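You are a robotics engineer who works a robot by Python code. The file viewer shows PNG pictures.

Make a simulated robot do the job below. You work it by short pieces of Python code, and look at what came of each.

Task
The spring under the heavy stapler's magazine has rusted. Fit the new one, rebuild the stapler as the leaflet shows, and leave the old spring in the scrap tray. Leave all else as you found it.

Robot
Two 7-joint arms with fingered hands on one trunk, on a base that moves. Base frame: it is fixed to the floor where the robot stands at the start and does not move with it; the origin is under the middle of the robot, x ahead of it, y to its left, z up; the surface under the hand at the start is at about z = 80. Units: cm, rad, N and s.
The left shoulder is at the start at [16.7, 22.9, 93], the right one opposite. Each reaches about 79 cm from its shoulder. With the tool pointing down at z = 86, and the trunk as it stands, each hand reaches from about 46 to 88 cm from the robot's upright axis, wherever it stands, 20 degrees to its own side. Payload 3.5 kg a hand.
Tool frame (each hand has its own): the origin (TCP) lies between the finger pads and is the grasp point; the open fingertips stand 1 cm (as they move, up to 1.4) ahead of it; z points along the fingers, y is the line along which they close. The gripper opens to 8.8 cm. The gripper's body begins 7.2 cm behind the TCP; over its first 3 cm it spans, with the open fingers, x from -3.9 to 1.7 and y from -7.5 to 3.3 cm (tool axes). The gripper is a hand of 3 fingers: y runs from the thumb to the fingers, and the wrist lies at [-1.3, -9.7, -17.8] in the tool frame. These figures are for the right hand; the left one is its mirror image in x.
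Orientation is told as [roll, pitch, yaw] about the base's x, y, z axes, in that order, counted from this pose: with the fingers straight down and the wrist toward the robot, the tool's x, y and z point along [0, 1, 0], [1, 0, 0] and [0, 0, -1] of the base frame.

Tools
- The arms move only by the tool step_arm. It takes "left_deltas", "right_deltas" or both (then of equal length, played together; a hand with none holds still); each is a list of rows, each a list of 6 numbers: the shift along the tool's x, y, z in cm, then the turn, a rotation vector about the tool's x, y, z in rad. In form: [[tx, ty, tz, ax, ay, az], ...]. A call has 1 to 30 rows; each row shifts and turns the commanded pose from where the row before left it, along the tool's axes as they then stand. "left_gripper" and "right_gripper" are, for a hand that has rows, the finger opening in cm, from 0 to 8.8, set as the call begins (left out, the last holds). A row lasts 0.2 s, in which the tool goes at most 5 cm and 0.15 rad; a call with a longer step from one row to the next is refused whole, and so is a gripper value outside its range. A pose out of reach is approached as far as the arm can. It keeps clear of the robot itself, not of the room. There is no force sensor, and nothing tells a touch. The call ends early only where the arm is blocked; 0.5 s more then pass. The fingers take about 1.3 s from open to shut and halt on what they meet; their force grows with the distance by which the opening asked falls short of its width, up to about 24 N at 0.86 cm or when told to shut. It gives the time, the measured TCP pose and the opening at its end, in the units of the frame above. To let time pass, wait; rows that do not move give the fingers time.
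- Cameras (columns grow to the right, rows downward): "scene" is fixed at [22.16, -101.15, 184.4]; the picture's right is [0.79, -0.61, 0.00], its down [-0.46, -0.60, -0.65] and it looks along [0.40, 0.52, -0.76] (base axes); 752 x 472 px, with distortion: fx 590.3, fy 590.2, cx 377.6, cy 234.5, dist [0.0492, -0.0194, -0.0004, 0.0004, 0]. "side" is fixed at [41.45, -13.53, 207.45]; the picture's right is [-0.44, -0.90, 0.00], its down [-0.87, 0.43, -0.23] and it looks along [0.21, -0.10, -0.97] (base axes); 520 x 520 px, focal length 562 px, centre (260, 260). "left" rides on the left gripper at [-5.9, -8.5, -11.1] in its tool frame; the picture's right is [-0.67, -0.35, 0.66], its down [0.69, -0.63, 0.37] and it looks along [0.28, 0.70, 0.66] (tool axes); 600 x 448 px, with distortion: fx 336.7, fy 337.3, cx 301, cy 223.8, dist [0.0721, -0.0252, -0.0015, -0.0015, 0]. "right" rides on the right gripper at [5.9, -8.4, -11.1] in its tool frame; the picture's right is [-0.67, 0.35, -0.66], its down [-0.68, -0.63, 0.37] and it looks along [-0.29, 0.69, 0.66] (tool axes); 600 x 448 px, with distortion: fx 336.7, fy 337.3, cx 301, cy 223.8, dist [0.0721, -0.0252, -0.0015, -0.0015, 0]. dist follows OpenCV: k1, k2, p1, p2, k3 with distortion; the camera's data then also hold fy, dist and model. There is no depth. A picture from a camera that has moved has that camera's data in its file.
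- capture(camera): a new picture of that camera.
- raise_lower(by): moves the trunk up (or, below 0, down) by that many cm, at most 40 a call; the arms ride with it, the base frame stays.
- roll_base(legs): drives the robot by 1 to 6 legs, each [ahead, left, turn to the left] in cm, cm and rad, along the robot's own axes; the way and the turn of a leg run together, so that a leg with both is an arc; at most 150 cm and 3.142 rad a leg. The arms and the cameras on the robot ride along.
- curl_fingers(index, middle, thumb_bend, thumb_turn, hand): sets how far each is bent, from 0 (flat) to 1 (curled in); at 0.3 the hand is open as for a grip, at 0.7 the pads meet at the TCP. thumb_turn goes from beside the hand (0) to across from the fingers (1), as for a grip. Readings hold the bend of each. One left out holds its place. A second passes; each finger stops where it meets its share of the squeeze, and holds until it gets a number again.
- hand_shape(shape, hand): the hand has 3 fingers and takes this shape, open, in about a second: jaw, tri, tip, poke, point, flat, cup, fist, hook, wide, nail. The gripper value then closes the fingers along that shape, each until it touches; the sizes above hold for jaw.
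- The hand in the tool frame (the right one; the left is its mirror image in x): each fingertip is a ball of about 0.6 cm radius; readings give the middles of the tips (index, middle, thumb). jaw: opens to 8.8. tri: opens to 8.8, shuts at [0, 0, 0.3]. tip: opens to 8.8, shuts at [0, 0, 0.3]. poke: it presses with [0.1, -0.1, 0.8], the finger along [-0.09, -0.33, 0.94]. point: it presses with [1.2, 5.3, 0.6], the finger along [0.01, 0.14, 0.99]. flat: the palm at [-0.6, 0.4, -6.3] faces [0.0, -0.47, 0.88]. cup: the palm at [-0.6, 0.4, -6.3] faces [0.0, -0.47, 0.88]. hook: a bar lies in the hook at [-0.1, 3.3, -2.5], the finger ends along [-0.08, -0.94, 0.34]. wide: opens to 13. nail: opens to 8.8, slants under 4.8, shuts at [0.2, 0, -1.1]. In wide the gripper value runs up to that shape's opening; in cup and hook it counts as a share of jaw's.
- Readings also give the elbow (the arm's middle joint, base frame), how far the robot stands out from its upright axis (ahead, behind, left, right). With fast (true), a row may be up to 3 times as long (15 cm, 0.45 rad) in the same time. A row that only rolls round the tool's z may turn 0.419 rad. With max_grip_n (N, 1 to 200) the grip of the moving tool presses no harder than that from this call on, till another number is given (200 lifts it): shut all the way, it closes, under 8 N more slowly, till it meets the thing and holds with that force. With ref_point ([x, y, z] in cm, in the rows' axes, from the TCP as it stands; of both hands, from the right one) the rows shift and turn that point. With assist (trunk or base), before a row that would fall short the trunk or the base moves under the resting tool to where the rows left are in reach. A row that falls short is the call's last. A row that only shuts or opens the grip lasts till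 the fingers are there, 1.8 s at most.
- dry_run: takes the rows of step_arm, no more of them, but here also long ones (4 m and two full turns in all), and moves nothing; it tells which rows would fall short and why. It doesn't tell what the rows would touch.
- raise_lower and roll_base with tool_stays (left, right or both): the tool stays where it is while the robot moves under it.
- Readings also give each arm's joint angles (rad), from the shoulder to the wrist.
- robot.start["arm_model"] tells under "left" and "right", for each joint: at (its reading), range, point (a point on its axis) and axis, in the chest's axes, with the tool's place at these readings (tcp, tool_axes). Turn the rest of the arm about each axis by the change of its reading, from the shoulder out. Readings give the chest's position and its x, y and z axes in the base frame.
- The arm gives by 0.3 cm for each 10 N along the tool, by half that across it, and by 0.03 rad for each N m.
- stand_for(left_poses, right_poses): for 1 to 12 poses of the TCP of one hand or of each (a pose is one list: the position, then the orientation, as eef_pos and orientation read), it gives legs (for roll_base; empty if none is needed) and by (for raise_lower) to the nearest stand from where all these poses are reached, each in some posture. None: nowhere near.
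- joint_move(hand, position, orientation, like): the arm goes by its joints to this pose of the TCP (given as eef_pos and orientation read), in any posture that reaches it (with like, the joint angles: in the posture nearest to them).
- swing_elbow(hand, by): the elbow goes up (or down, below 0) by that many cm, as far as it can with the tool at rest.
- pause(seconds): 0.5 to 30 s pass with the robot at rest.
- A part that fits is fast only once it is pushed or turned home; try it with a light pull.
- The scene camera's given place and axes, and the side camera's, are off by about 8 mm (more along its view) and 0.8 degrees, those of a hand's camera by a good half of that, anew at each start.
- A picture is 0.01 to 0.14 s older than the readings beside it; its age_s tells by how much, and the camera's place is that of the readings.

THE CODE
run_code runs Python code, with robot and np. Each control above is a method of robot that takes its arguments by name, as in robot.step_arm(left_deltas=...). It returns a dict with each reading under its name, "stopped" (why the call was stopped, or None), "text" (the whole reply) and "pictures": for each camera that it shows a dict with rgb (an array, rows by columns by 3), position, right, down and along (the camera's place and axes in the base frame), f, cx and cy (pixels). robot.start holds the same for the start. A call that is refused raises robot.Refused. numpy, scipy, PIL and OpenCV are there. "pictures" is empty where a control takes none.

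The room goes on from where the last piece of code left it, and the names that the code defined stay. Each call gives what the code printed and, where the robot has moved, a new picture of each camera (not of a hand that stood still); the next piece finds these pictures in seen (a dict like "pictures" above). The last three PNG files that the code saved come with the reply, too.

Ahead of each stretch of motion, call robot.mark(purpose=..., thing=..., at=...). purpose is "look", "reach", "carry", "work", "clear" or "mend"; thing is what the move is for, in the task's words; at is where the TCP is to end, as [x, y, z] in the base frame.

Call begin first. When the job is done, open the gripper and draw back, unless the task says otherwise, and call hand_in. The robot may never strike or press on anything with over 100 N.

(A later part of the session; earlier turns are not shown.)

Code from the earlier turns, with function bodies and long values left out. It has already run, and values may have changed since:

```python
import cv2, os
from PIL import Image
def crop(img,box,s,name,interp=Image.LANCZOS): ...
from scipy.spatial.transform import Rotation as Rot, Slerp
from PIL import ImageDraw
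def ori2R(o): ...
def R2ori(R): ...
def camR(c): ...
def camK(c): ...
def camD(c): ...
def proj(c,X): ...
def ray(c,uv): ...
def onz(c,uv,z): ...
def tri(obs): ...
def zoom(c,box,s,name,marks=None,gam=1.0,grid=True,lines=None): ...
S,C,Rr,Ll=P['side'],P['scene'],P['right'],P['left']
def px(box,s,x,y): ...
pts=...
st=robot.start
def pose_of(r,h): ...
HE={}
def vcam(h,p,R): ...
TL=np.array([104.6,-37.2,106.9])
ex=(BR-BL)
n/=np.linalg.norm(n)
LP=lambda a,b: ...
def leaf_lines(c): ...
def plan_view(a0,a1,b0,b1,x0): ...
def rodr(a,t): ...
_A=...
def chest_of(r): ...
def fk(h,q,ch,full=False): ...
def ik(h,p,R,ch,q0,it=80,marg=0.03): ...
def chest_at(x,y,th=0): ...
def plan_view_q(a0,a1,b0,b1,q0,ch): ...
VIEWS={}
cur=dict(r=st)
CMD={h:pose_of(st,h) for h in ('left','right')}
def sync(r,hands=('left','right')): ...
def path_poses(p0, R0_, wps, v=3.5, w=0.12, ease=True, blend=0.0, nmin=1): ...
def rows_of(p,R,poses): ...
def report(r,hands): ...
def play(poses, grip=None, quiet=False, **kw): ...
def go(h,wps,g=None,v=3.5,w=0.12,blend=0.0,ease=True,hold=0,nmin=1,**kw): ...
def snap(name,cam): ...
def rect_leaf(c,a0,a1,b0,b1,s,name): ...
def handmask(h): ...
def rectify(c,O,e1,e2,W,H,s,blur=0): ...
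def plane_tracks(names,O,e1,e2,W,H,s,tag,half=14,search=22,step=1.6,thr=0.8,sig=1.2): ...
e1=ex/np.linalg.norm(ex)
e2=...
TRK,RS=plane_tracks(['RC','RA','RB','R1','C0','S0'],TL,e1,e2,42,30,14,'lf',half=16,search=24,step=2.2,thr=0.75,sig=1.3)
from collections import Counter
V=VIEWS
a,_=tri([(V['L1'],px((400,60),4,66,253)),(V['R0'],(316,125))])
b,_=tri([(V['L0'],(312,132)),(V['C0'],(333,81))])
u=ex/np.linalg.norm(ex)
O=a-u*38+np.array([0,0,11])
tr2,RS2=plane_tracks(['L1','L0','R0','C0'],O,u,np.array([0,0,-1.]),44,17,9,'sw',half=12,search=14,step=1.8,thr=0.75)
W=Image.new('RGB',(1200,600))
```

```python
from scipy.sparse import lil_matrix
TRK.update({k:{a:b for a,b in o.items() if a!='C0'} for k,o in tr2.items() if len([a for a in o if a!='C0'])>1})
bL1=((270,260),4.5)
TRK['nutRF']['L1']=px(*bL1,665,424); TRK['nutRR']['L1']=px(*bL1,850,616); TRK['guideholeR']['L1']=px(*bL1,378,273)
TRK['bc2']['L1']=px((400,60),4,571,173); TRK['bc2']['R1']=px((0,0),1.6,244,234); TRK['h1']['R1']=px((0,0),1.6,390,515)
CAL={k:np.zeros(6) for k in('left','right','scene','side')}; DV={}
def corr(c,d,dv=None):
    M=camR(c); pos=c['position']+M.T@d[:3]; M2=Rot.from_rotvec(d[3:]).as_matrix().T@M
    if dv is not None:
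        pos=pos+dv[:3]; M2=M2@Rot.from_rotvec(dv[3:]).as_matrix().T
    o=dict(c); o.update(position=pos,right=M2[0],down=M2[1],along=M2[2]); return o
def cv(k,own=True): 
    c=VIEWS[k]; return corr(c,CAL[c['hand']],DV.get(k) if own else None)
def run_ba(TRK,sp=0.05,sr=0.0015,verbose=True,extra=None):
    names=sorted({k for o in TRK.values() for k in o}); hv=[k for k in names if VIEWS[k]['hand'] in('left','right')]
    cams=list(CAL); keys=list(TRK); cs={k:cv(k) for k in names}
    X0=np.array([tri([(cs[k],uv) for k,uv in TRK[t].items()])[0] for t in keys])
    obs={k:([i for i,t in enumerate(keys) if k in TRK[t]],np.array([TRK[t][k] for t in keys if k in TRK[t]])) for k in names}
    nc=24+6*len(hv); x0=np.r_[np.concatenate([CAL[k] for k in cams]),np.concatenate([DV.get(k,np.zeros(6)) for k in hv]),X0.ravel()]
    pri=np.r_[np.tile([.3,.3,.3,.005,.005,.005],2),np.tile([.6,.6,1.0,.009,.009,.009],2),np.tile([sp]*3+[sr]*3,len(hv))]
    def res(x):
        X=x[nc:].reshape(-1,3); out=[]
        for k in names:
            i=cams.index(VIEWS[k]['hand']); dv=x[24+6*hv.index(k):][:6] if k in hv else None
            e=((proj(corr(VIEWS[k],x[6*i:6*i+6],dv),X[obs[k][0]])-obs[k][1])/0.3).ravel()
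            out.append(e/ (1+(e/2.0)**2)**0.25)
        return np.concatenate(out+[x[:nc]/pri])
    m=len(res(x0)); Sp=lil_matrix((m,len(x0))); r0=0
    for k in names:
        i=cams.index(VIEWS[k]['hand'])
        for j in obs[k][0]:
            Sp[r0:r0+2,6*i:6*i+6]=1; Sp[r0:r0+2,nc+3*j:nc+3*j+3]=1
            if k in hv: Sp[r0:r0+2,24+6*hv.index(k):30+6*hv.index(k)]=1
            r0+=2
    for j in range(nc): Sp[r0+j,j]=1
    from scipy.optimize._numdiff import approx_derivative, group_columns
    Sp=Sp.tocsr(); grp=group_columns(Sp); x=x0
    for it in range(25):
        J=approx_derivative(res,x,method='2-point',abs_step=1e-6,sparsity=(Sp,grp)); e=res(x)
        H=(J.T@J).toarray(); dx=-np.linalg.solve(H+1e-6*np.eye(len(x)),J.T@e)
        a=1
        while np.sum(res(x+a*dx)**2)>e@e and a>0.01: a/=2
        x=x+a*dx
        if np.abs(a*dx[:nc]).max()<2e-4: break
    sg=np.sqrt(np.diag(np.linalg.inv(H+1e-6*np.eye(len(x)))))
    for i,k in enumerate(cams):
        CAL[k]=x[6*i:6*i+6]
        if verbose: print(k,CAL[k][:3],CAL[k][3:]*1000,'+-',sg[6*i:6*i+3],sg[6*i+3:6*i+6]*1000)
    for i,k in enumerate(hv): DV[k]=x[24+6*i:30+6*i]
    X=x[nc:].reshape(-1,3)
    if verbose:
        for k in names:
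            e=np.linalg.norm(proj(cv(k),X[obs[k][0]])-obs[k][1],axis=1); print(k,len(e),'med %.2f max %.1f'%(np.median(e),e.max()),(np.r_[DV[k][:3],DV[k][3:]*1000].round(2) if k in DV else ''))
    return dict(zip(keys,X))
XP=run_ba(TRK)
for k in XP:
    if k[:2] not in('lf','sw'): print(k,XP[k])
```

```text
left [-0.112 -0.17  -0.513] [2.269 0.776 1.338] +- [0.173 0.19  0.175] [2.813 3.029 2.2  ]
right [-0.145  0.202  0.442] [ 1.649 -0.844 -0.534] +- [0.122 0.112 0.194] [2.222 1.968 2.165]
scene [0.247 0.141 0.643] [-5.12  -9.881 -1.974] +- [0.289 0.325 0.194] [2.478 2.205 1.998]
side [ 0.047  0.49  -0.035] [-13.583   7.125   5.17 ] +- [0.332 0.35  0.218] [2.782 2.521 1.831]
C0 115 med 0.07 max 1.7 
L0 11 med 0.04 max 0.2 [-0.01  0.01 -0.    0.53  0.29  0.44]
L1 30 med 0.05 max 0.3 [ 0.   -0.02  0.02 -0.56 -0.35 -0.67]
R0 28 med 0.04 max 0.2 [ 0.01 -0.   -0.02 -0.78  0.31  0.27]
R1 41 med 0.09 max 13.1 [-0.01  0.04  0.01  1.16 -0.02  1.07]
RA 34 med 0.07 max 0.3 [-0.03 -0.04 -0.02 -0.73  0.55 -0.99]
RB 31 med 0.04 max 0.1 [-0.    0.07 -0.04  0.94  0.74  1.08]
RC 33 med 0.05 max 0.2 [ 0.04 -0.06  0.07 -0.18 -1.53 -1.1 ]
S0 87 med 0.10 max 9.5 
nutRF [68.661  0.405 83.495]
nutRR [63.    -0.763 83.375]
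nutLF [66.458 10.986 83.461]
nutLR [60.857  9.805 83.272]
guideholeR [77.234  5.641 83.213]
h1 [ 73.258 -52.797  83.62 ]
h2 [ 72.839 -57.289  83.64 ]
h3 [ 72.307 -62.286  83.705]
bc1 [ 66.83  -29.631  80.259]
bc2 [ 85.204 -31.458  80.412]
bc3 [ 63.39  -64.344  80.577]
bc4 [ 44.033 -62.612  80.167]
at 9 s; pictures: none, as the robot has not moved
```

```python
Xl=np.array([v for k,v in XP.items() if k[:2]=='lf' and sum(a[0]=='R' for a in TRK[k])>0]); cl=Xl.mean(0)
for _ in range(3):
    nn=np.linalg.svd(Xl-cl)[2][2]; dd=(Xl-cl)@nn; Xl=Xl[np.abs(dd)<2.5*dd.std()]; cl=Xl.mean(0)
nn*=np.sign(nn[2]); print(nn,np.degrees(np.arcsin(nn[2])),dd.std())
E1=np.cross([0,0,1.],nn); E1/=np.linalg.norm(E1); E2=np.cross(E1,nn); print(E1,E2)
OL=TL-((TL-cl)@nn)*nn
def panel(k,x0,y0,w,h,s,name=None):
    im,_,_=rectify(cv(k),OL+x0*E1+y0*E2,E1,E2,w,h,s)
    im=Image.fromarray(np.clip(im*1.45,0,255).astype(np.uint8))
    if name: im.save(name)
    return im
W=Image.new('RGB',(1400,1500))
W.paste(panel('RC',22.0,6.8,7,5,200),(0,0)); 
W.paste(panel('RB',22.0,7.0,7,2.5,200),(0,1000)); W.save('a.png')
panel('RA',1.6,16.2,14,4.6,110,'b.png')
W=Image.new('RGB',(1400,1700))
W.paste(panel('RB',29,16.3,7,5.2,200),(0,0)); W.crop((0,0,1400,1040)).save('c.png')
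```

```text
[-0.861  0.098  0.498] 29.88586338573413 0.035542460719416566
[-0.113 -0.994  0.   ] [-0.495  0.056 -0.867]
at 9 s; pictures: a.png, b.png, c.png
```

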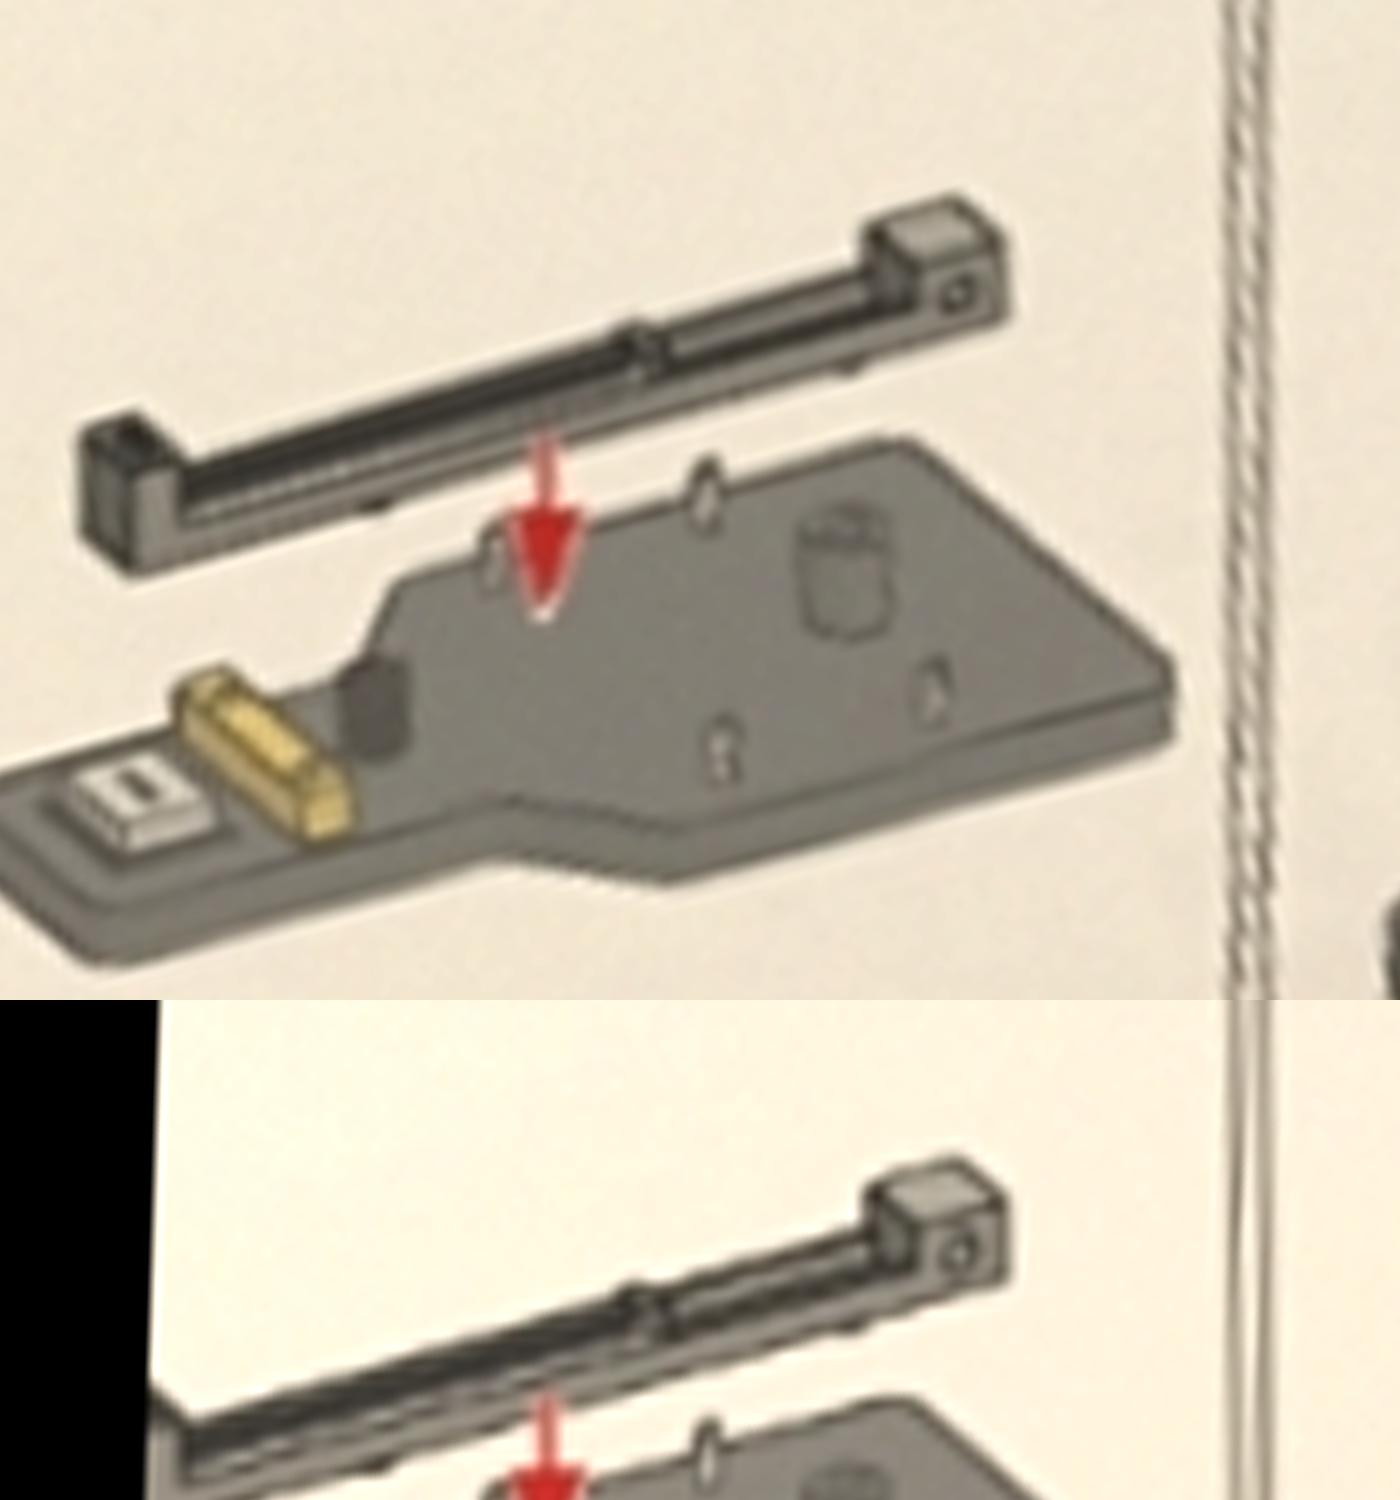

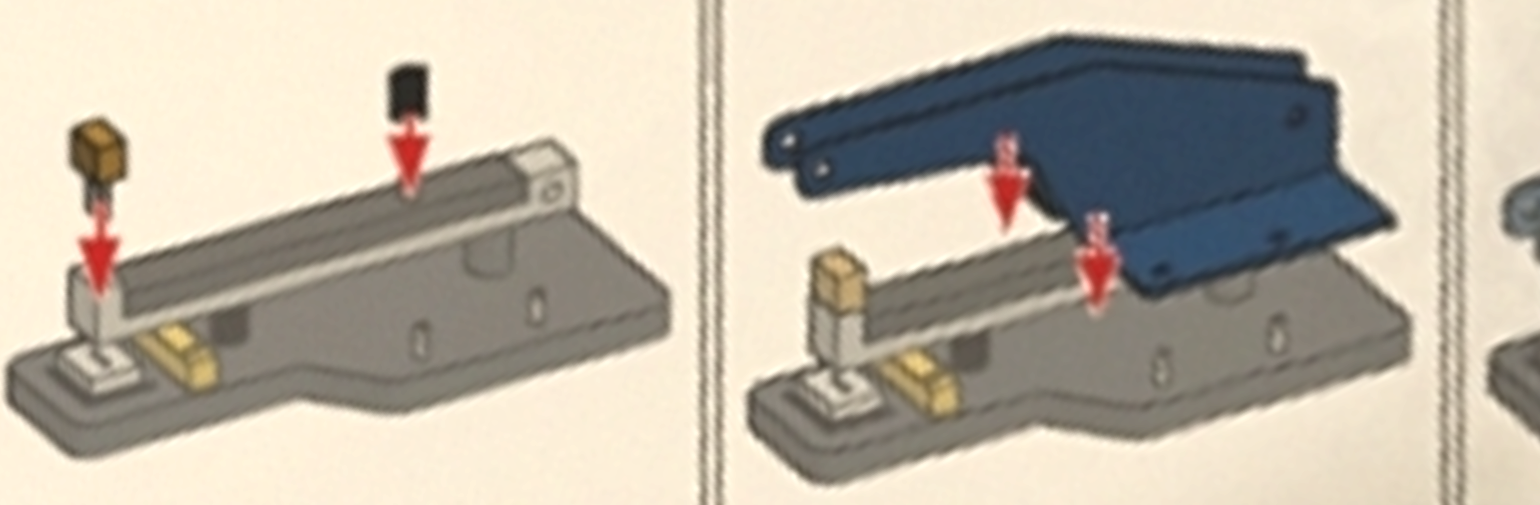

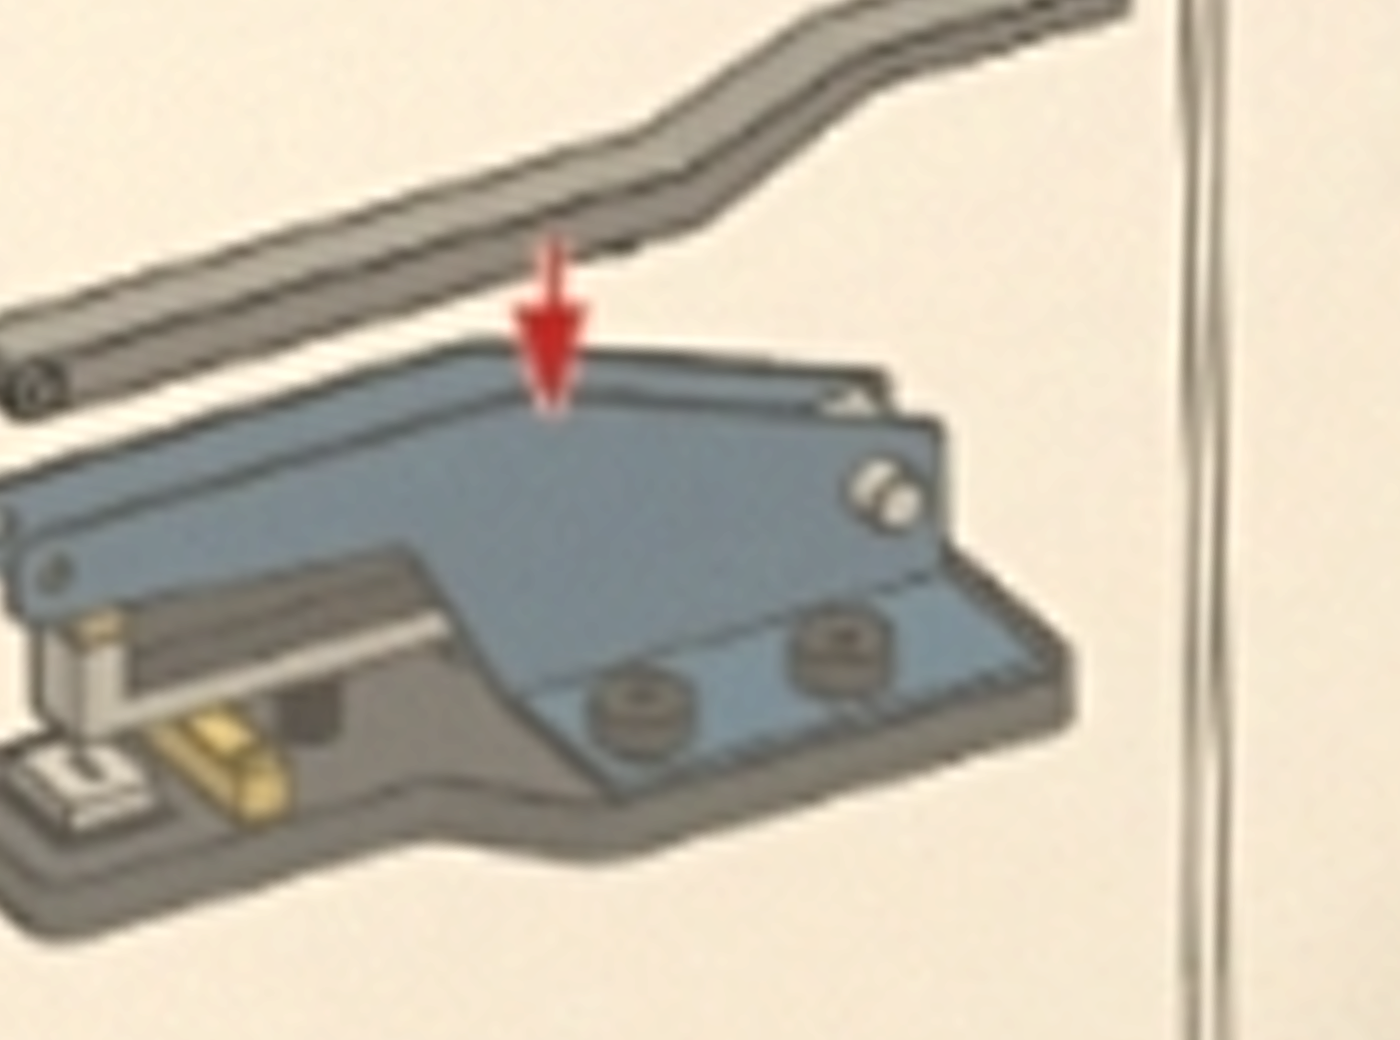

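```python
ST=dict(O=np.array([67.56,5.70,82.0]),th=0.2055)
def Rs(): return Rot.from_euler('z',ST['th']).as_matrix()
def s2b(X): return np.array(X,float)@Rs().T+ST['O']
def b2s(X): return (np.array(X,float)-ST['O'])@Rs()
def sR(roll=0,pitch=0,yaw=0): return Rs()@ori2R([roll,pitch,yaw])
def boxl(u0,u1,v0,v1,w0,w1):
    L=[[(u0,v0,w),(u1,v0,w),(u1,v1,w),(u0,v1,w),(u0,v0,w)] for w in(w0,w1)]
    return L+[[(u,v,w0),(u,v,w1)] for u in(u0,u1) for v in(v0,v1)]
def circ(c,r,ax):
    t=np.linspace(0,2*np.pi,21); a,b=[i for i in range(3) if i!=ax]; X=np.tile(np.array(c,float),(21,1)); X[:,a]+=r*np.cos(t); X[:,b]+=r*np.sin(t); return X
def model():
    L=[]
    for s in(1,-1):
        L.append([(u,1.5*s,w) for u,w in [(1.4,0.25),(4.8,5.3),(15.6,6.3),(15.9,6.8),(15.9,8.0),(15.5,8.46),(0.7,8.55),(-11,4.3),(-11,0.25),(1.4,0.25)]])
        for u in(0,-5.8): L.append(circ((u,5.4*s,1.45),1.3,2))
    for u,w in((14.87,7.47),(-8.96,3.5)):
        L+= [circ((u,1.5,w),0.75,1),circ((u,2.8,w),0.75,1)]+boxl(u-1.1,u+1.1,-2.7,-1.6,w+0.6,w+1.8)
    L+=boxl(-10.3,13.7,-1.1,1.1,2.3,3.3)+[circ((6.45,0,0),0.75,2)]
    return L
def dens(l,n=6):
    l=np.array(l,float); return np.vstack([np.linspace(a,b,n) for a,b in zip(l[:-1],l[1:])])
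def over(k,box,s,L=None,gam=0.7,name=None,own=True):
    c=cv(k,own); return zoom(c,box,s,name,lines=[proj(c,s2b(dens(l))) for l in (model() if L is None else L)],gam=gam)
def tile(ims,name,cols=None):
    cols=cols or len(ims); w=max(i.width for i in ims); h=max(i.height for i in ims)
    W=Image.new('RGB',(w*cols,h*((len(ims)+cols-1)//cols)))
    for j,i in enumerate(ims): W.paste(i,(w*(j%cols),h*(j//cols)))
    W.save(name)
tile([over('L0',(355,85,585,280),3.6),over('C0',(205,95,330,205),6.4)],'a.png')
rng=np.random.default_rng(0)
def ik_best(h,p,R,ch,seeds=None,n=6):
    rg=_A[h]['rg']; best=None
    q0=np.array(st[h+'_joint angles']); sg=1 if h=='right' else -1
    S_=list(seeds or [])+[q0,np.array([2.0,1.5,-1.1,1.7,-2.3*sg,1.3*sg,-2.3*sg]),np.array([1.5,1.2,-1.1,1.7,-1.3*sg,1.3*sg,-1.3*sg])]+[rng.uniform(rg[:,0],rg[:,1]) for _ in range(n)]
    for s in S_:
        q,e,a=ik(h,p,R,ch,s,it=50,marg=0.1)
        if e<0.05 and a<0.005:
            el=fk(h,q,ch,True)[3][3]
            if el[2]<90: continue
            return q
    return None
tasks={'clipF':('right',(14.9,-2.1,8.8),(0.4,0,0)),'clipR':('right',(-9,-2.1,4.8),(0.4,0,0)),
'pinF':('left',(14.9,2.3,7.45),(-0.7,0,0)),'pinR':('left',(-9,2.3,3.5),(-0.7,0,0)),
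'levR':('right',(-4.5,0,7.6),(0,0,1.571)),'levL':('left',(-4.5,0,7.6),(0,0,-1.571)),
'magL':('left',(6.2,0,2.8),(0,0,-1.571)),'magL2':('left',(17,0,11),(0,0,-1.571)),'spr':('right',(6.45,0,1.2),(0.8,0,0))}
for b in [(14,-10,0),(14,0,0),(18,-3,0.2),(20,5,0)]:
    print(b)
    for k,(h,X,o) in tasks.items(): print('  ',k,ik_best(h,s2b(X),sR(*o),chest_at(*b)))
```

```text
(14, -10, 0)
   clipF [ 2.239  0.355 -1.05   0.964 -2.293  1.428 -2.492]
   clipR [ 2.229  0.651 -1.127  2.119 -2.505  1.754 -1.743]
   pinF [ 1.825  1.539 -1.033  1.82   1.796 -1.001  1.55 ]
   pinR None
   levR [ 2.342  0.571 -1.249  1.452 -1.407  1.322  2.397]
   levL [ 1.761  1.44  -0.675  2.063  2.533 -1.572  0.255]
   magL [ 1.675  1.246 -0.711  1.688  2.428 -1.662  0.006]
   magL2 [ 2.028  0.918 -0.697  0.859  2.511 -2.14  -0.096]
   spr [ 2.087  0.662 -1.331  1.673 -2.322  0.864 -1.537]
(14, 0, 0)
   clipF [ 2.135  0.676 -1.039  1.316 -2.241  1.46  -2.486]
   clipR [ 2.115  1.    -1.025  2.377 -2.378  1.692 -1.802]
   pinF [ 1.912  1.295 -1.045  1.857  1.588 -1.163  1.912]
   pinR None
   levR [ 2.281  0.889 -1.24   1.727 -1.339  1.333  2.342]
   levL [ 1.885  1.081 -0.725  2.025  2.313 -1.637  0.573]
   magL [ 1.766  0.981 -0.735  1.675  2.239 -1.668  0.229]
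   magL2 [ 2.069  0.734 -0.682  0.876  2.35  -2.027 -0.008]
   spr [ 1.821  0.909 -1.059  1.896 -2.295  0.99  -1.8  ]
(18, -3, 0.2)
   clipF [ 2.075  1.008 -1.038  1.722 -2.3    1.562 -2.243]
   clipR None
   pinF [ 1.952  1.067 -1.027  1.815  1.584 -1.196  1.882]
   pinR None
   levR [ 2.268  1.153 -1.208  2.042 -1.383  1.246  2.65 ]
   levL [ 1.943  0.868 -0.747  1.992  2.308 -1.665  0.56 ]
   magL [ 1.888  0.808 -0.855  1.634  2.253 -1.616  0.17 ]
   magL2 [ 2.144  0.509 -0.673  0.785  2.335 -2.035 -0.056]
   spr [ 1.759  1.198 -1.039  2.227 -2.474  1.087 -1.507]
(20, 5, 0)
   clipF [ 2.08   0.912 -1.013  1.708 -2.233  1.516 -2.34 ]
   clipR None
   pinF [ 2.018  1.272 -1.119  2.082  1.516 -1.277  2.249]
   pinR None
   levR [ 2.251  1.096 -1.166  2.044 -1.314  1.287  2.486]
   levL [ 1.998  0.968 -0.786  2.167  2.217 -1.59   0.841]
   magL [ 1.804  0.939 -0.777  1.891  2.143 -1.601  0.469]
   magL2 [ 2.006  0.783 -0.702  1.265  2.328 -1.913  0.24 ]
   spr [ 1.769  1.133 -1.037  2.206 -2.329  0.993 -1.657]
at 9 s; pictures: a.png
```

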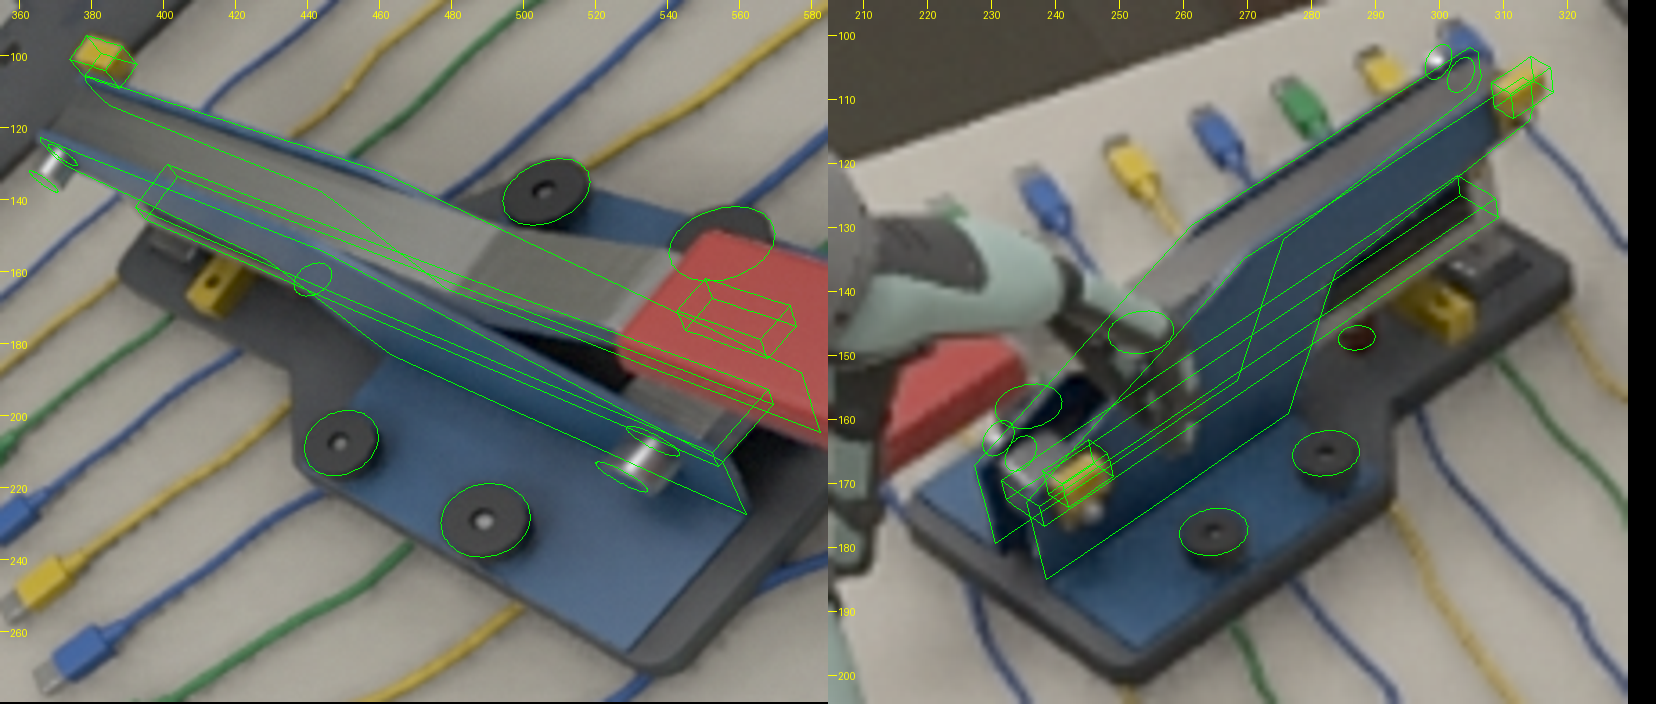

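```python
def track(h,poses,ch,q0,marg=0.05):
    q=np.array(q0); Q=[]; worst=0
    for p,R in poses:
        q,e,a=ik(h,p,R,ch,q,it=30,marg=marg); Q.append(q); worst=max(worst,e,a*20)
    return np.array(Q),worst
def ik_all(h,p,R,ch,n=8,zmin=86):
    rg=_A[h]['rg']; sg=1 if h=='right' else -1; out=[]
    S_=[np.array(st[h+'_joint angles']),np.array([2.0,1.5,-1.1,1.7,-2.3*sg,1.3*sg,-2.3*sg]),np.array([2.0,1.2,-1.1,1.7,-1.3*sg,1.3*sg,2.3*sg]),np.array([2.0,1.2,-1.1,1.7,-2.3*sg,1.5*sg,0])]+[rng.uniform(rg[:,0],rg[:,1]) for _ in range(n)]
    for s in S_:
        q,e,a=ik(h,p,R,ch,s,it=50,marg=0.08)
        if e<0.05 and a<0.005:
            el=fk(h,q,ch,True)[3][3]
            if el[2]>zmin and q[2]<0.3 and q[0]>0.5: out.append((q,el))
    return out
def show(tag,h,p,R,b,n=0):
    o=ik_all(h,np.array(p,float),R,chest_at(*b),n=n)
    print(tag,b,(o[0][0].round(2),o[0][1].round(0)) if o else None)
for b in [(14,0,0),(8,0,0),(8,-8,0)]:
    for ro,pi in [(-0.7,0),(-0.5,0)]: show('pinR L %.1f'%ro,'left',s2b((-9,2.3,3.5)),sR(ro,pi,0),b)
    show('pinR R','right',s2b((-9,2.3,3.5)),sR(-0.7,0,0),b); show('pinF R','right',s2b((14.9,6.3,7.5)),sR(-0.7,0,0),b)
for b in [(12,-30,0),(12,-45,0),(12,-60,0),(12,-30,-0.4)]:
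    for yaw in (1.458,-1.684): show('slot R %.1f'%yaw,'right',[79,-52,84],ori2R([0.4,0,yaw]),b)
    for yaw in (-0.6,-1.2,-1.8): show('hole L %.1f'%yaw,'left',[73,-53,85],ori2R([0.8,0,yaw]),b)
    show('hole R','right',[73,-53,85],ori2R([0.8,0,-0.4]),b)
```

```text
pinR L -0.7 (14, 0, 0) None
pinR L -0.5 (14, 0, 0) None
pinR R (14, 0, 0) (array([ 2.73,  0.29, -1.58,  1.79, -2.47,  2.39, -2.55]), array([ 53., -12., 110.]))
pinF R (14, 0, 0) None
pinR L -0.7 (8, 0, 0) None
pinR L -0.5 (8, 0, 0) None
pinR R (8, 0, 0) (array([ 2.67,  0.32, -1.63,  1.67, -2.52,  2.3 , -2.65]), array([ 49., -13., 108.]))
pinF R (8, 0, 0) None
pinR L -0.7 (8, -8, 0) None
pinR L -0.5 (8, -8, 0) None
pinR R (8, -8, 0) (array([ 2.71,  0.05, -1.64,  1.26, -2.47,  2.26, -2.76]), array([ 46., -14., 106.]))
pinF R (8, -8, 0) None
slot R 1.5 (12, -30, 0) (array([ 2.1 ,  0.92, -1.47,  0.59, -1.46,  2.25,  1.27]), array([ 57., -64.,  97.]))
slot R -1.7 (12, -30, 0) (array([ 2.31,  1.01, -1.63,  1.61, -2.78,  2.48, -1.32]), array([ 55., -65., 102.]))
hole L -0.6 (12, -30, 0) (array([ 2.44, -0.29, -1.31,  0.49,  1.39, -1.81,  0.99]), array([ 48., -31.,  96.]))
hole L -1.2 (12, -30, 0) (array([ 2.18,  0.11, -1.15,  1.26,  1.15, -1.59,  0.64]), array([ 57., -20.,  94.]))
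hole L -1.8 (12, -30, 0) (array([ 1.97,  0.26, -0.93,  1.39,  1.28, -1.21, -0.21]), array([ 59., -14.,  89.]))
hole R (12, -30, 0) (array([ 1.63,  1.81, -1.04,  2.23, -2.21,  0.8 , -1.46]), array([ 38., -81.,  98.]))
slot R 1.5 (12, -45, 0) (array([ 2.14,  0.7 , -1.38,  0.66, -1.34,  1.95,  1.68]), array([ 59., -72.,  96.]))
slot R -1.7 (12, -45, 0) (array([ 2.37,  0.56, -1.62,  1.26, -2.78,  2.61, -1.33]), array([ 58., -66., 102.]))
hole L -0.6 (12, -45, 0) (array([ 2.28,  0.37, -1.35,  1.54,  1.61, -2.21,  1.48]), array([ 58., -29.,  98.]))
hole L -1.2 (12, -45, 0) (array([ 1.98,  0.57, -1.05,  1.86,  1.24, -1.77,  0.72]), array([ 60., -20.,  91.]))
hole L -1.8 (12, -45, 0) (array([ 1.93,  0.8 , -1.05,  1.86,  1.45, -1.06, -0.19]), array([ 58., -13.,  92.]))
hole R (12, -45, 0) (array([ 1.76,  1.27, -0.99,  2.25, -2.7 ,  1.43, -1.34]), array([ 51., -89.,  93.]))
slot R 1.5 (12, -60, 0) None
slot R -1.7 (12, -60, 0) None
hole L -0.6 (12, -60, 0) (array([ 2.13,  0.85, -1.28,  2.03,  1.61, -2.22,  1.46]), array([ 58., -29.,  98.]))
hole L -1.2 (12, -60, 0) (array([ 1.73,  1.01, -0.84,  2.19,  1.33, -1.66,  0.53]), array([ 55., -21.,  90.]))
hole L -1.8 (12, -60, 0) (array([ 1.78,  1.29, -0.97,  2.06,  1.76, -0.89, -0.57]), array([ 51., -16.,  93.]))
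hole R (12, -60, 0) (array([ 2.19,  0.83, -1.4 ,  2.  , -2.78,  1.51, -1.05]), array([ 58., -90.,  99.]))
slot R 1.5 (12, -30, -0.4) None
slot R -1.7 (12, -30, -0.4) (array([ 2.35,  0.21, -1.5 ,  0.82, -2.78,  2.27, -1.53]), array([ 48., -58.,  99.]))
hole L -0.6 (12, -30, -0.4) (array([ 2.31,  0.52, -1.48,  1.48,  1.83, -2.36,  1.73]), array([ 63., -29., 100.]))
hole L -1.2 (12, -30, -0.4) (array([ 2.01,  0.74, -1.13,  1.86,  1.35, -1.99,  1.03]), array([ 67., -21.,  94.]))
hole L -1.8 (12, -30, -0.4) (array([ 1.7 ,  0.87, -0.77,  1.95,  1.32, -1.46,  0.13]), array([ 67., -15.,  87.]))
hole R (12, -30, -0.4) (array([ 1.76,  0.93, -0.92,  1.83, -2.42,  1.15, -1.81]), array([ 39., -81.,  89.]))
at 9 s; pictures: none, as the robot has not moved
```

```python
def qnow(h): return np.array(cur['r'][h+'_joint angles'])
def test(h,wps,ch,q0=None,start=None,pr=True):
    p,R=start if start is not None else CMD[h]
    q=qnow(h) if q0 is None else q0
    for wp in wps:
        ps=path_poses(p,R,[wp],ease=False); Q,wst=track(h,ps,ch,q); q=Q[-1]; p,R=wp
        if pr: print('  ',h,np.round(p,1),'q',q.round(2),'el',fk(h,q,ch,True)[3][3].round(0),'miss %.2f'%wst)
    return q
for b in [(13,-3,0),(13,-10,0)]:
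    ch=chest_at(*b); d=np.array([b[0]-14.2,b[1]+25.3,0]); print(b)
    test('right',[(np.array([72,-25,100.]),sR(0.5,-0.1,-0.3)),(s2b((14.9,-2.1,8.8)),sR(0.4,0,0)),(np.array([74,-30,99.]),ori2R([0.4,0,-0.8])),(np.array([79,-57,84.]),ori2R([0.4,0,-1.684])),(np.array([66,-20,97.]),ori2R([0.4,0,-0.5])),(s2b((-9,-2.1,4.8)),sR(0.4,0,0)),(s2b((6.45,0,1.2)),sR(0.8,0,0)),(np.array([74.5,-34,81.6]),ori2R([0.8,0,-0.3]))],ch,start=(CMD['right'][0]+d,CMD['right'][1]))
    test('left',[(s2b((14.9,2.3,7.45)),sR(-0.7,0,0)),(s2b((-4.5,0,7.6)),sR(0,0,-1.571)),(s2b((6.2,0,2.8)),sR(0,0,-1.571)),(s2b((17,0,11)),sR(0,0,-1.571)),(s2b((-9,2.3,3.5)),sR(-0.7,0.5,0))],ch,start=(CMD['left'][0]+d,CMD['left'][1]))
```

```text
(13, -3, 0)
   right [ 72. -25. 100.] q [ 1.95  1.64 -0.76  1.94 -1.93  1.49 -2.42] el [ 43. -52. 100.] miss 0.00
   right [82.6  6.7 90.8] q [ 2.18  0.58 -1.08  1.17 -2.22  1.42 -2.5 ] el [ 60. -26.  98.] miss 0.00
   right [ 74. -30.  99.] q [ 2.34  1.54 -1.19  1.91 -2.47  2.08 -2.07] el [ 45. -50. 103.] miss 0.00
   right [ 79. -57.  84.] q [ 1.96  1.64 -1.39  1.49 -2.69  1.89 -1.63] el [ 44. -52.  98.] miss 0.00
   right [ 66. -20.  97.] q [ 2.35  1.49 -1.08  2.22 -2.29  2.02 -1.92] el [ 46. -49. 104.] miss 0.00
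   right [59.2  1.8 86.8] q [ 2.18  0.91 -1.1   2.28 -2.39  1.66 -1.77] el [ 58. -36. 100.] miss 0.00
   right [73.9  7.  83.2] q [ 1.79  0.77 -0.99  1.8  -2.37  1.08 -1.87] el [ 59. -35.  88.] miss 0.00
   right [ 74.5 -34.   81.6] q [ 1.04  1.95 -0.68  2.02 -1.5   0.4  -2.1 ] el [ 35. -55.  99.] miss 0.00
   left [81.7 11.  89.4] q [ 1.9   1.35 -1.06  1.81  1.64 -1.1   1.79] el [51. 42. 96.] miss 0.00
   left [63.2  4.8 89.6] q [ 1.97  1.25 -0.88  2.02  2.39 -1.49  0.37] el [53. 40. 97.] miss 0.00
   left [73.6  7.  84.8] q [ 1.85  1.12 -0.91  1.65  2.34 -1.53  0.06] el [55. 37. 93.] miss 0.00
   left [84.2  9.2 93. ] q [ 2.15  0.82 -0.95  0.79  2.53 -1.93 -0.17] el [59. 28. 99.] miss 0.00
   left [58.3  6.1 85.5] q [ 2.15  1.6  -1.25  2.46  2.04 -1.18  2.36] el [ 45.  45. 101.] miss 0.00
(13, -10, 0)
   right [ 72. -25. 100.] q [ 2.07  1.45 -0.83  1.98 -2.11  1.6  -2.25] el [ 48. -56. 100.] miss 0.00
   right [82.6  6.7 90.8] q [ 2.27  0.34 -1.09  0.89 -2.22  1.38 -2.52] el [ 59. -26.  98.] miss 0.00
   right [ 74. -30.  99.] q [ 2.45  1.36 -1.29  1.91 -2.49  2.14 -1.93] el [ 49. -53. 106.] miss 0.00
   right [ 79. -57.  84.] q [ 2.09  1.57 -1.5   1.63 -2.74  2.05 -1.53] el [ 46. -58.  99.] miss 0.00
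   right [ 66. -20.  97.] q [ 2.45  1.25 -1.17  2.16 -2.36  2.09 -1.78] el [ 51. -50. 106.] miss 0.00
   right [59.2  1.8 86.8] q [ 2.25  0.67 -1.16  2.09 -2.47  1.69 -1.73] el [ 59. -36. 100.] miss 0.00
   right [73.9  7.  83.2] q [ 1.86  0.56 -1.02  1.62 -2.46  1.11 -1.83] el [ 60. -35.  88.] miss 0.00
   right [ 74.5 -34.   81.6] q [ 1.15  1.75 -0.62  2.14 -2.09  0.68 -1.68] el [ 39. -62.  95.] miss 0.00
   left [81.7 11.  89.4] q [ 1.84  1.51 -1.05  1.78  1.8  -1.    1.53] el [47. 38. 97.] miss 0.00
   left [63.2  4.8 89.6] q [ 1.87  1.47 -0.83  2.03  2.54 -1.5   0.17] el [48. 37. 97.] miss 0.00
   left [73.6  7.  84.8] q [ 1.79  1.28 -0.89  1.65  2.47 -1.57 -0.09] el [52. 34. 94.] miss 0.00
   left [84.2  9.2 93. ] q [ 2.14  0.94 -0.97  0.76  2.63 -2.02 -0.24] el [58. 24. 99.] miss 0.00
   left [58.3  6.1 85.5] q [ 1.99  1.88 -1.16  2.45  2.22 -1.14  1.99] el [ 37.  41. 100.] miss 0.00
at 9 s; pictures: none, as the robot has not moved
```

```python
def L3(p): return [round(float(x),1) for x in p]
def both(wr,wl,gr=None,gl=None,v=3.5,w=0.12,blend=0.0,**kw):
    pr=path_poses(*CMD['right'],wr,v,w,True,blend); pl=path_poses(*CMD['left'],wl,v,w,True,blend)
    N=max(len(pr),len(pl))
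    pr=path_poses(*CMD['right'],wr,v,w,True,blend,N); pl=path_poses(*CMD['left'],wl,v,w,True,blend,N)
    g={}
    if gr is not None: g['right']=gr
    if gl is not None: g['left']=gl
    return play({'right':pr,'left':pl},g,**kw)
def drive(x,y,th=0.0,**kw):
    x0,y0,t0=cur['r']['robot x, y, heading']; d=Rot.from_euler('z',-t0).apply([x-x0,y-y0,0])
    r=robot.roll_base(legs=[[float(d[0]),float(d[1]),float(th-t0) if abs(th-t0)>0.02 else 0.0]],**kw); sync(r); print('base',r['robot x, y, heading'],r['stopped']); return r
Rclip=sR(0.4,0,0); Rpin=sR(-0.7,0,0)
pclipF=s2b((14.9,-2.15,8.8)); ppinF=s2b((14.87,2.3,7.47))
robot.mark(purpose='reach',thing="the stapler's front clip",at=L3(pclipF))
drive(13,-4)
r=robot.hand_shape(shape='tip',hand='right'); cur['r']=r; print(r['right_fingertips'],r['right_bend'])
r=robot.hand_shape(shape='tip',hand='left'); cur['r']=r; print(r['left_fingertips'],r['left_bend'])
r=both([(np.array([74,-25,99.]),sR(0.55,-0.1,-0.35)),(pclipF-Rclip[:,2]*5,Rclip)],[(s2b((13.5,10,10)),Rpin)],gr=4.5,gl=3.6,blend=2)
print(r['right_fingertips'],r['right_bend'],r['left_fingertips'],r['left_bend'])
snap('R2','right'); snap('L2','left');
```

```text
base [12.85, -4.05, -0.001] None
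[[0.07, 4.76, 0.22], [-0.65, -0.25, -3.6], [-0.05, -5.0, 0.04]] [0.31, 0.9, 0.3, 0.97]
[[-0.04, 4.82, 0.23], [0.82, -0.31, -3.57], [-0.07, -5.05, 0.14]] [0.31, 0.9, 0.3, 0.97]
right p [83.06  4.73 95.41] o [0.397 0.003 0.201] gap 4.41 err [0.077 0.    0.005] [-0.004  0.002 -0.004] q [ 2.316  0.593 -1.126  1.066 -2.1    1.456 -2.585]
left p [78.49 18.14 92.27] o [-0.698  0.005  0.205] gap 3.57 err [-0.245 -0.104  0.27 ] [ 0.001  0.005 -0.001] q [ 1.946  1.628 -1.082  1.855  1.915 -1.052  1.534]
[[-0.08, 2.81, 0.3], [-0.69, -0.32, -3.96], [-0.01, -2.92, 0.36]] [0.49, 0.93, 0.5, 1.0] [[0.02, 2.38, 0.29], [0.75, -0.27, -3.98], [0.02, -2.52, 0.22]] [0.53, 0.93, 0.54, 1.0]
at 18 s; pictures: scene, right, left, side
```

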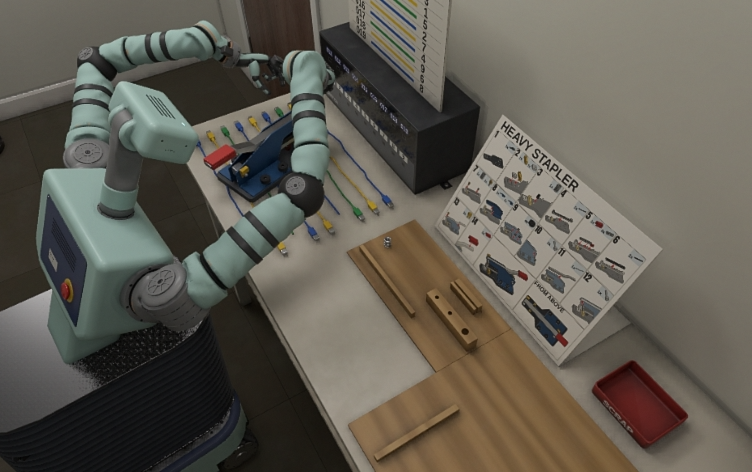

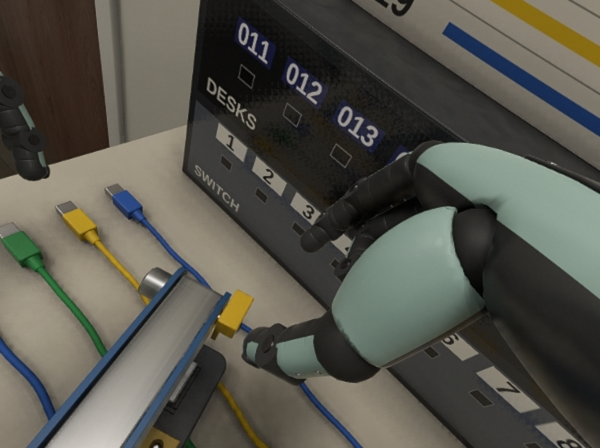

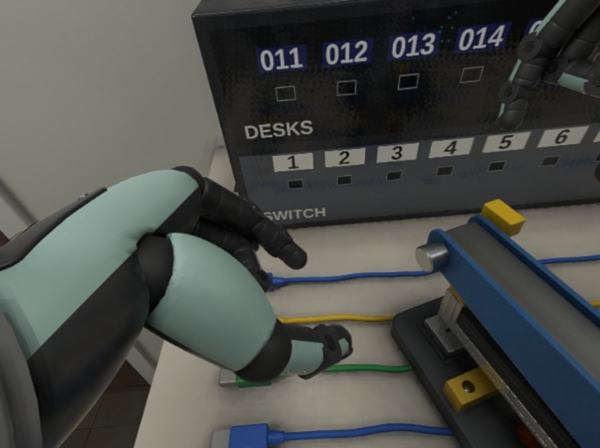

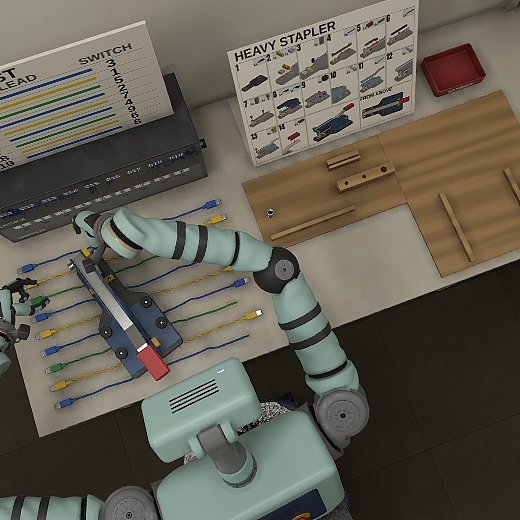

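```python
Xs=np.array([v for k,v in XP.items() if k[:2]=='sw']); cs_=np.median(Xs,0); ns=np.array([-0.9936,0.1128,0]); us=np.array([-0.1128,-0.9936,0])
cs_=cs_+np.median((Xs-cs_)@ns)*ns
Osw=cs_+us*((np.array([94,22,0])-cs_)@us); Osw[2]=97
def retrack(names,tag,*a,**k):
    keep=dict(VIEWS)
    for nme in names: VIEWS[nme]=cv(nme)
    try: tr,RS=plane_tracks(names,*a,tag,**k)
    finally: VIEWS.update(keep)
    for t in [t for t in TRK if t.startswith(tag)]: del TRK[t]
    TRK.update(tr); print(tag,len(tr),Counter(k for o in tr.values() for k in o)); return RS
RS2=retrack(['L2','R2','L1','L0','R0'],'sw',Osw,us,np.array([0,0,-1.]),44,17,12,half=13,search=10,step=1.5,thr=0.8)
del TRK['h1']['R1']
tile([over('R2',(125,245,275,448),5),over('L2',(395,185,545,425),5)],'a.png')
```

```text
sw 48 Counter({'L0': 32, 'L2': 29, 'L1': 25, 'R0': 21, 'R2': 17})
at 18 s; pictures: a.png
```

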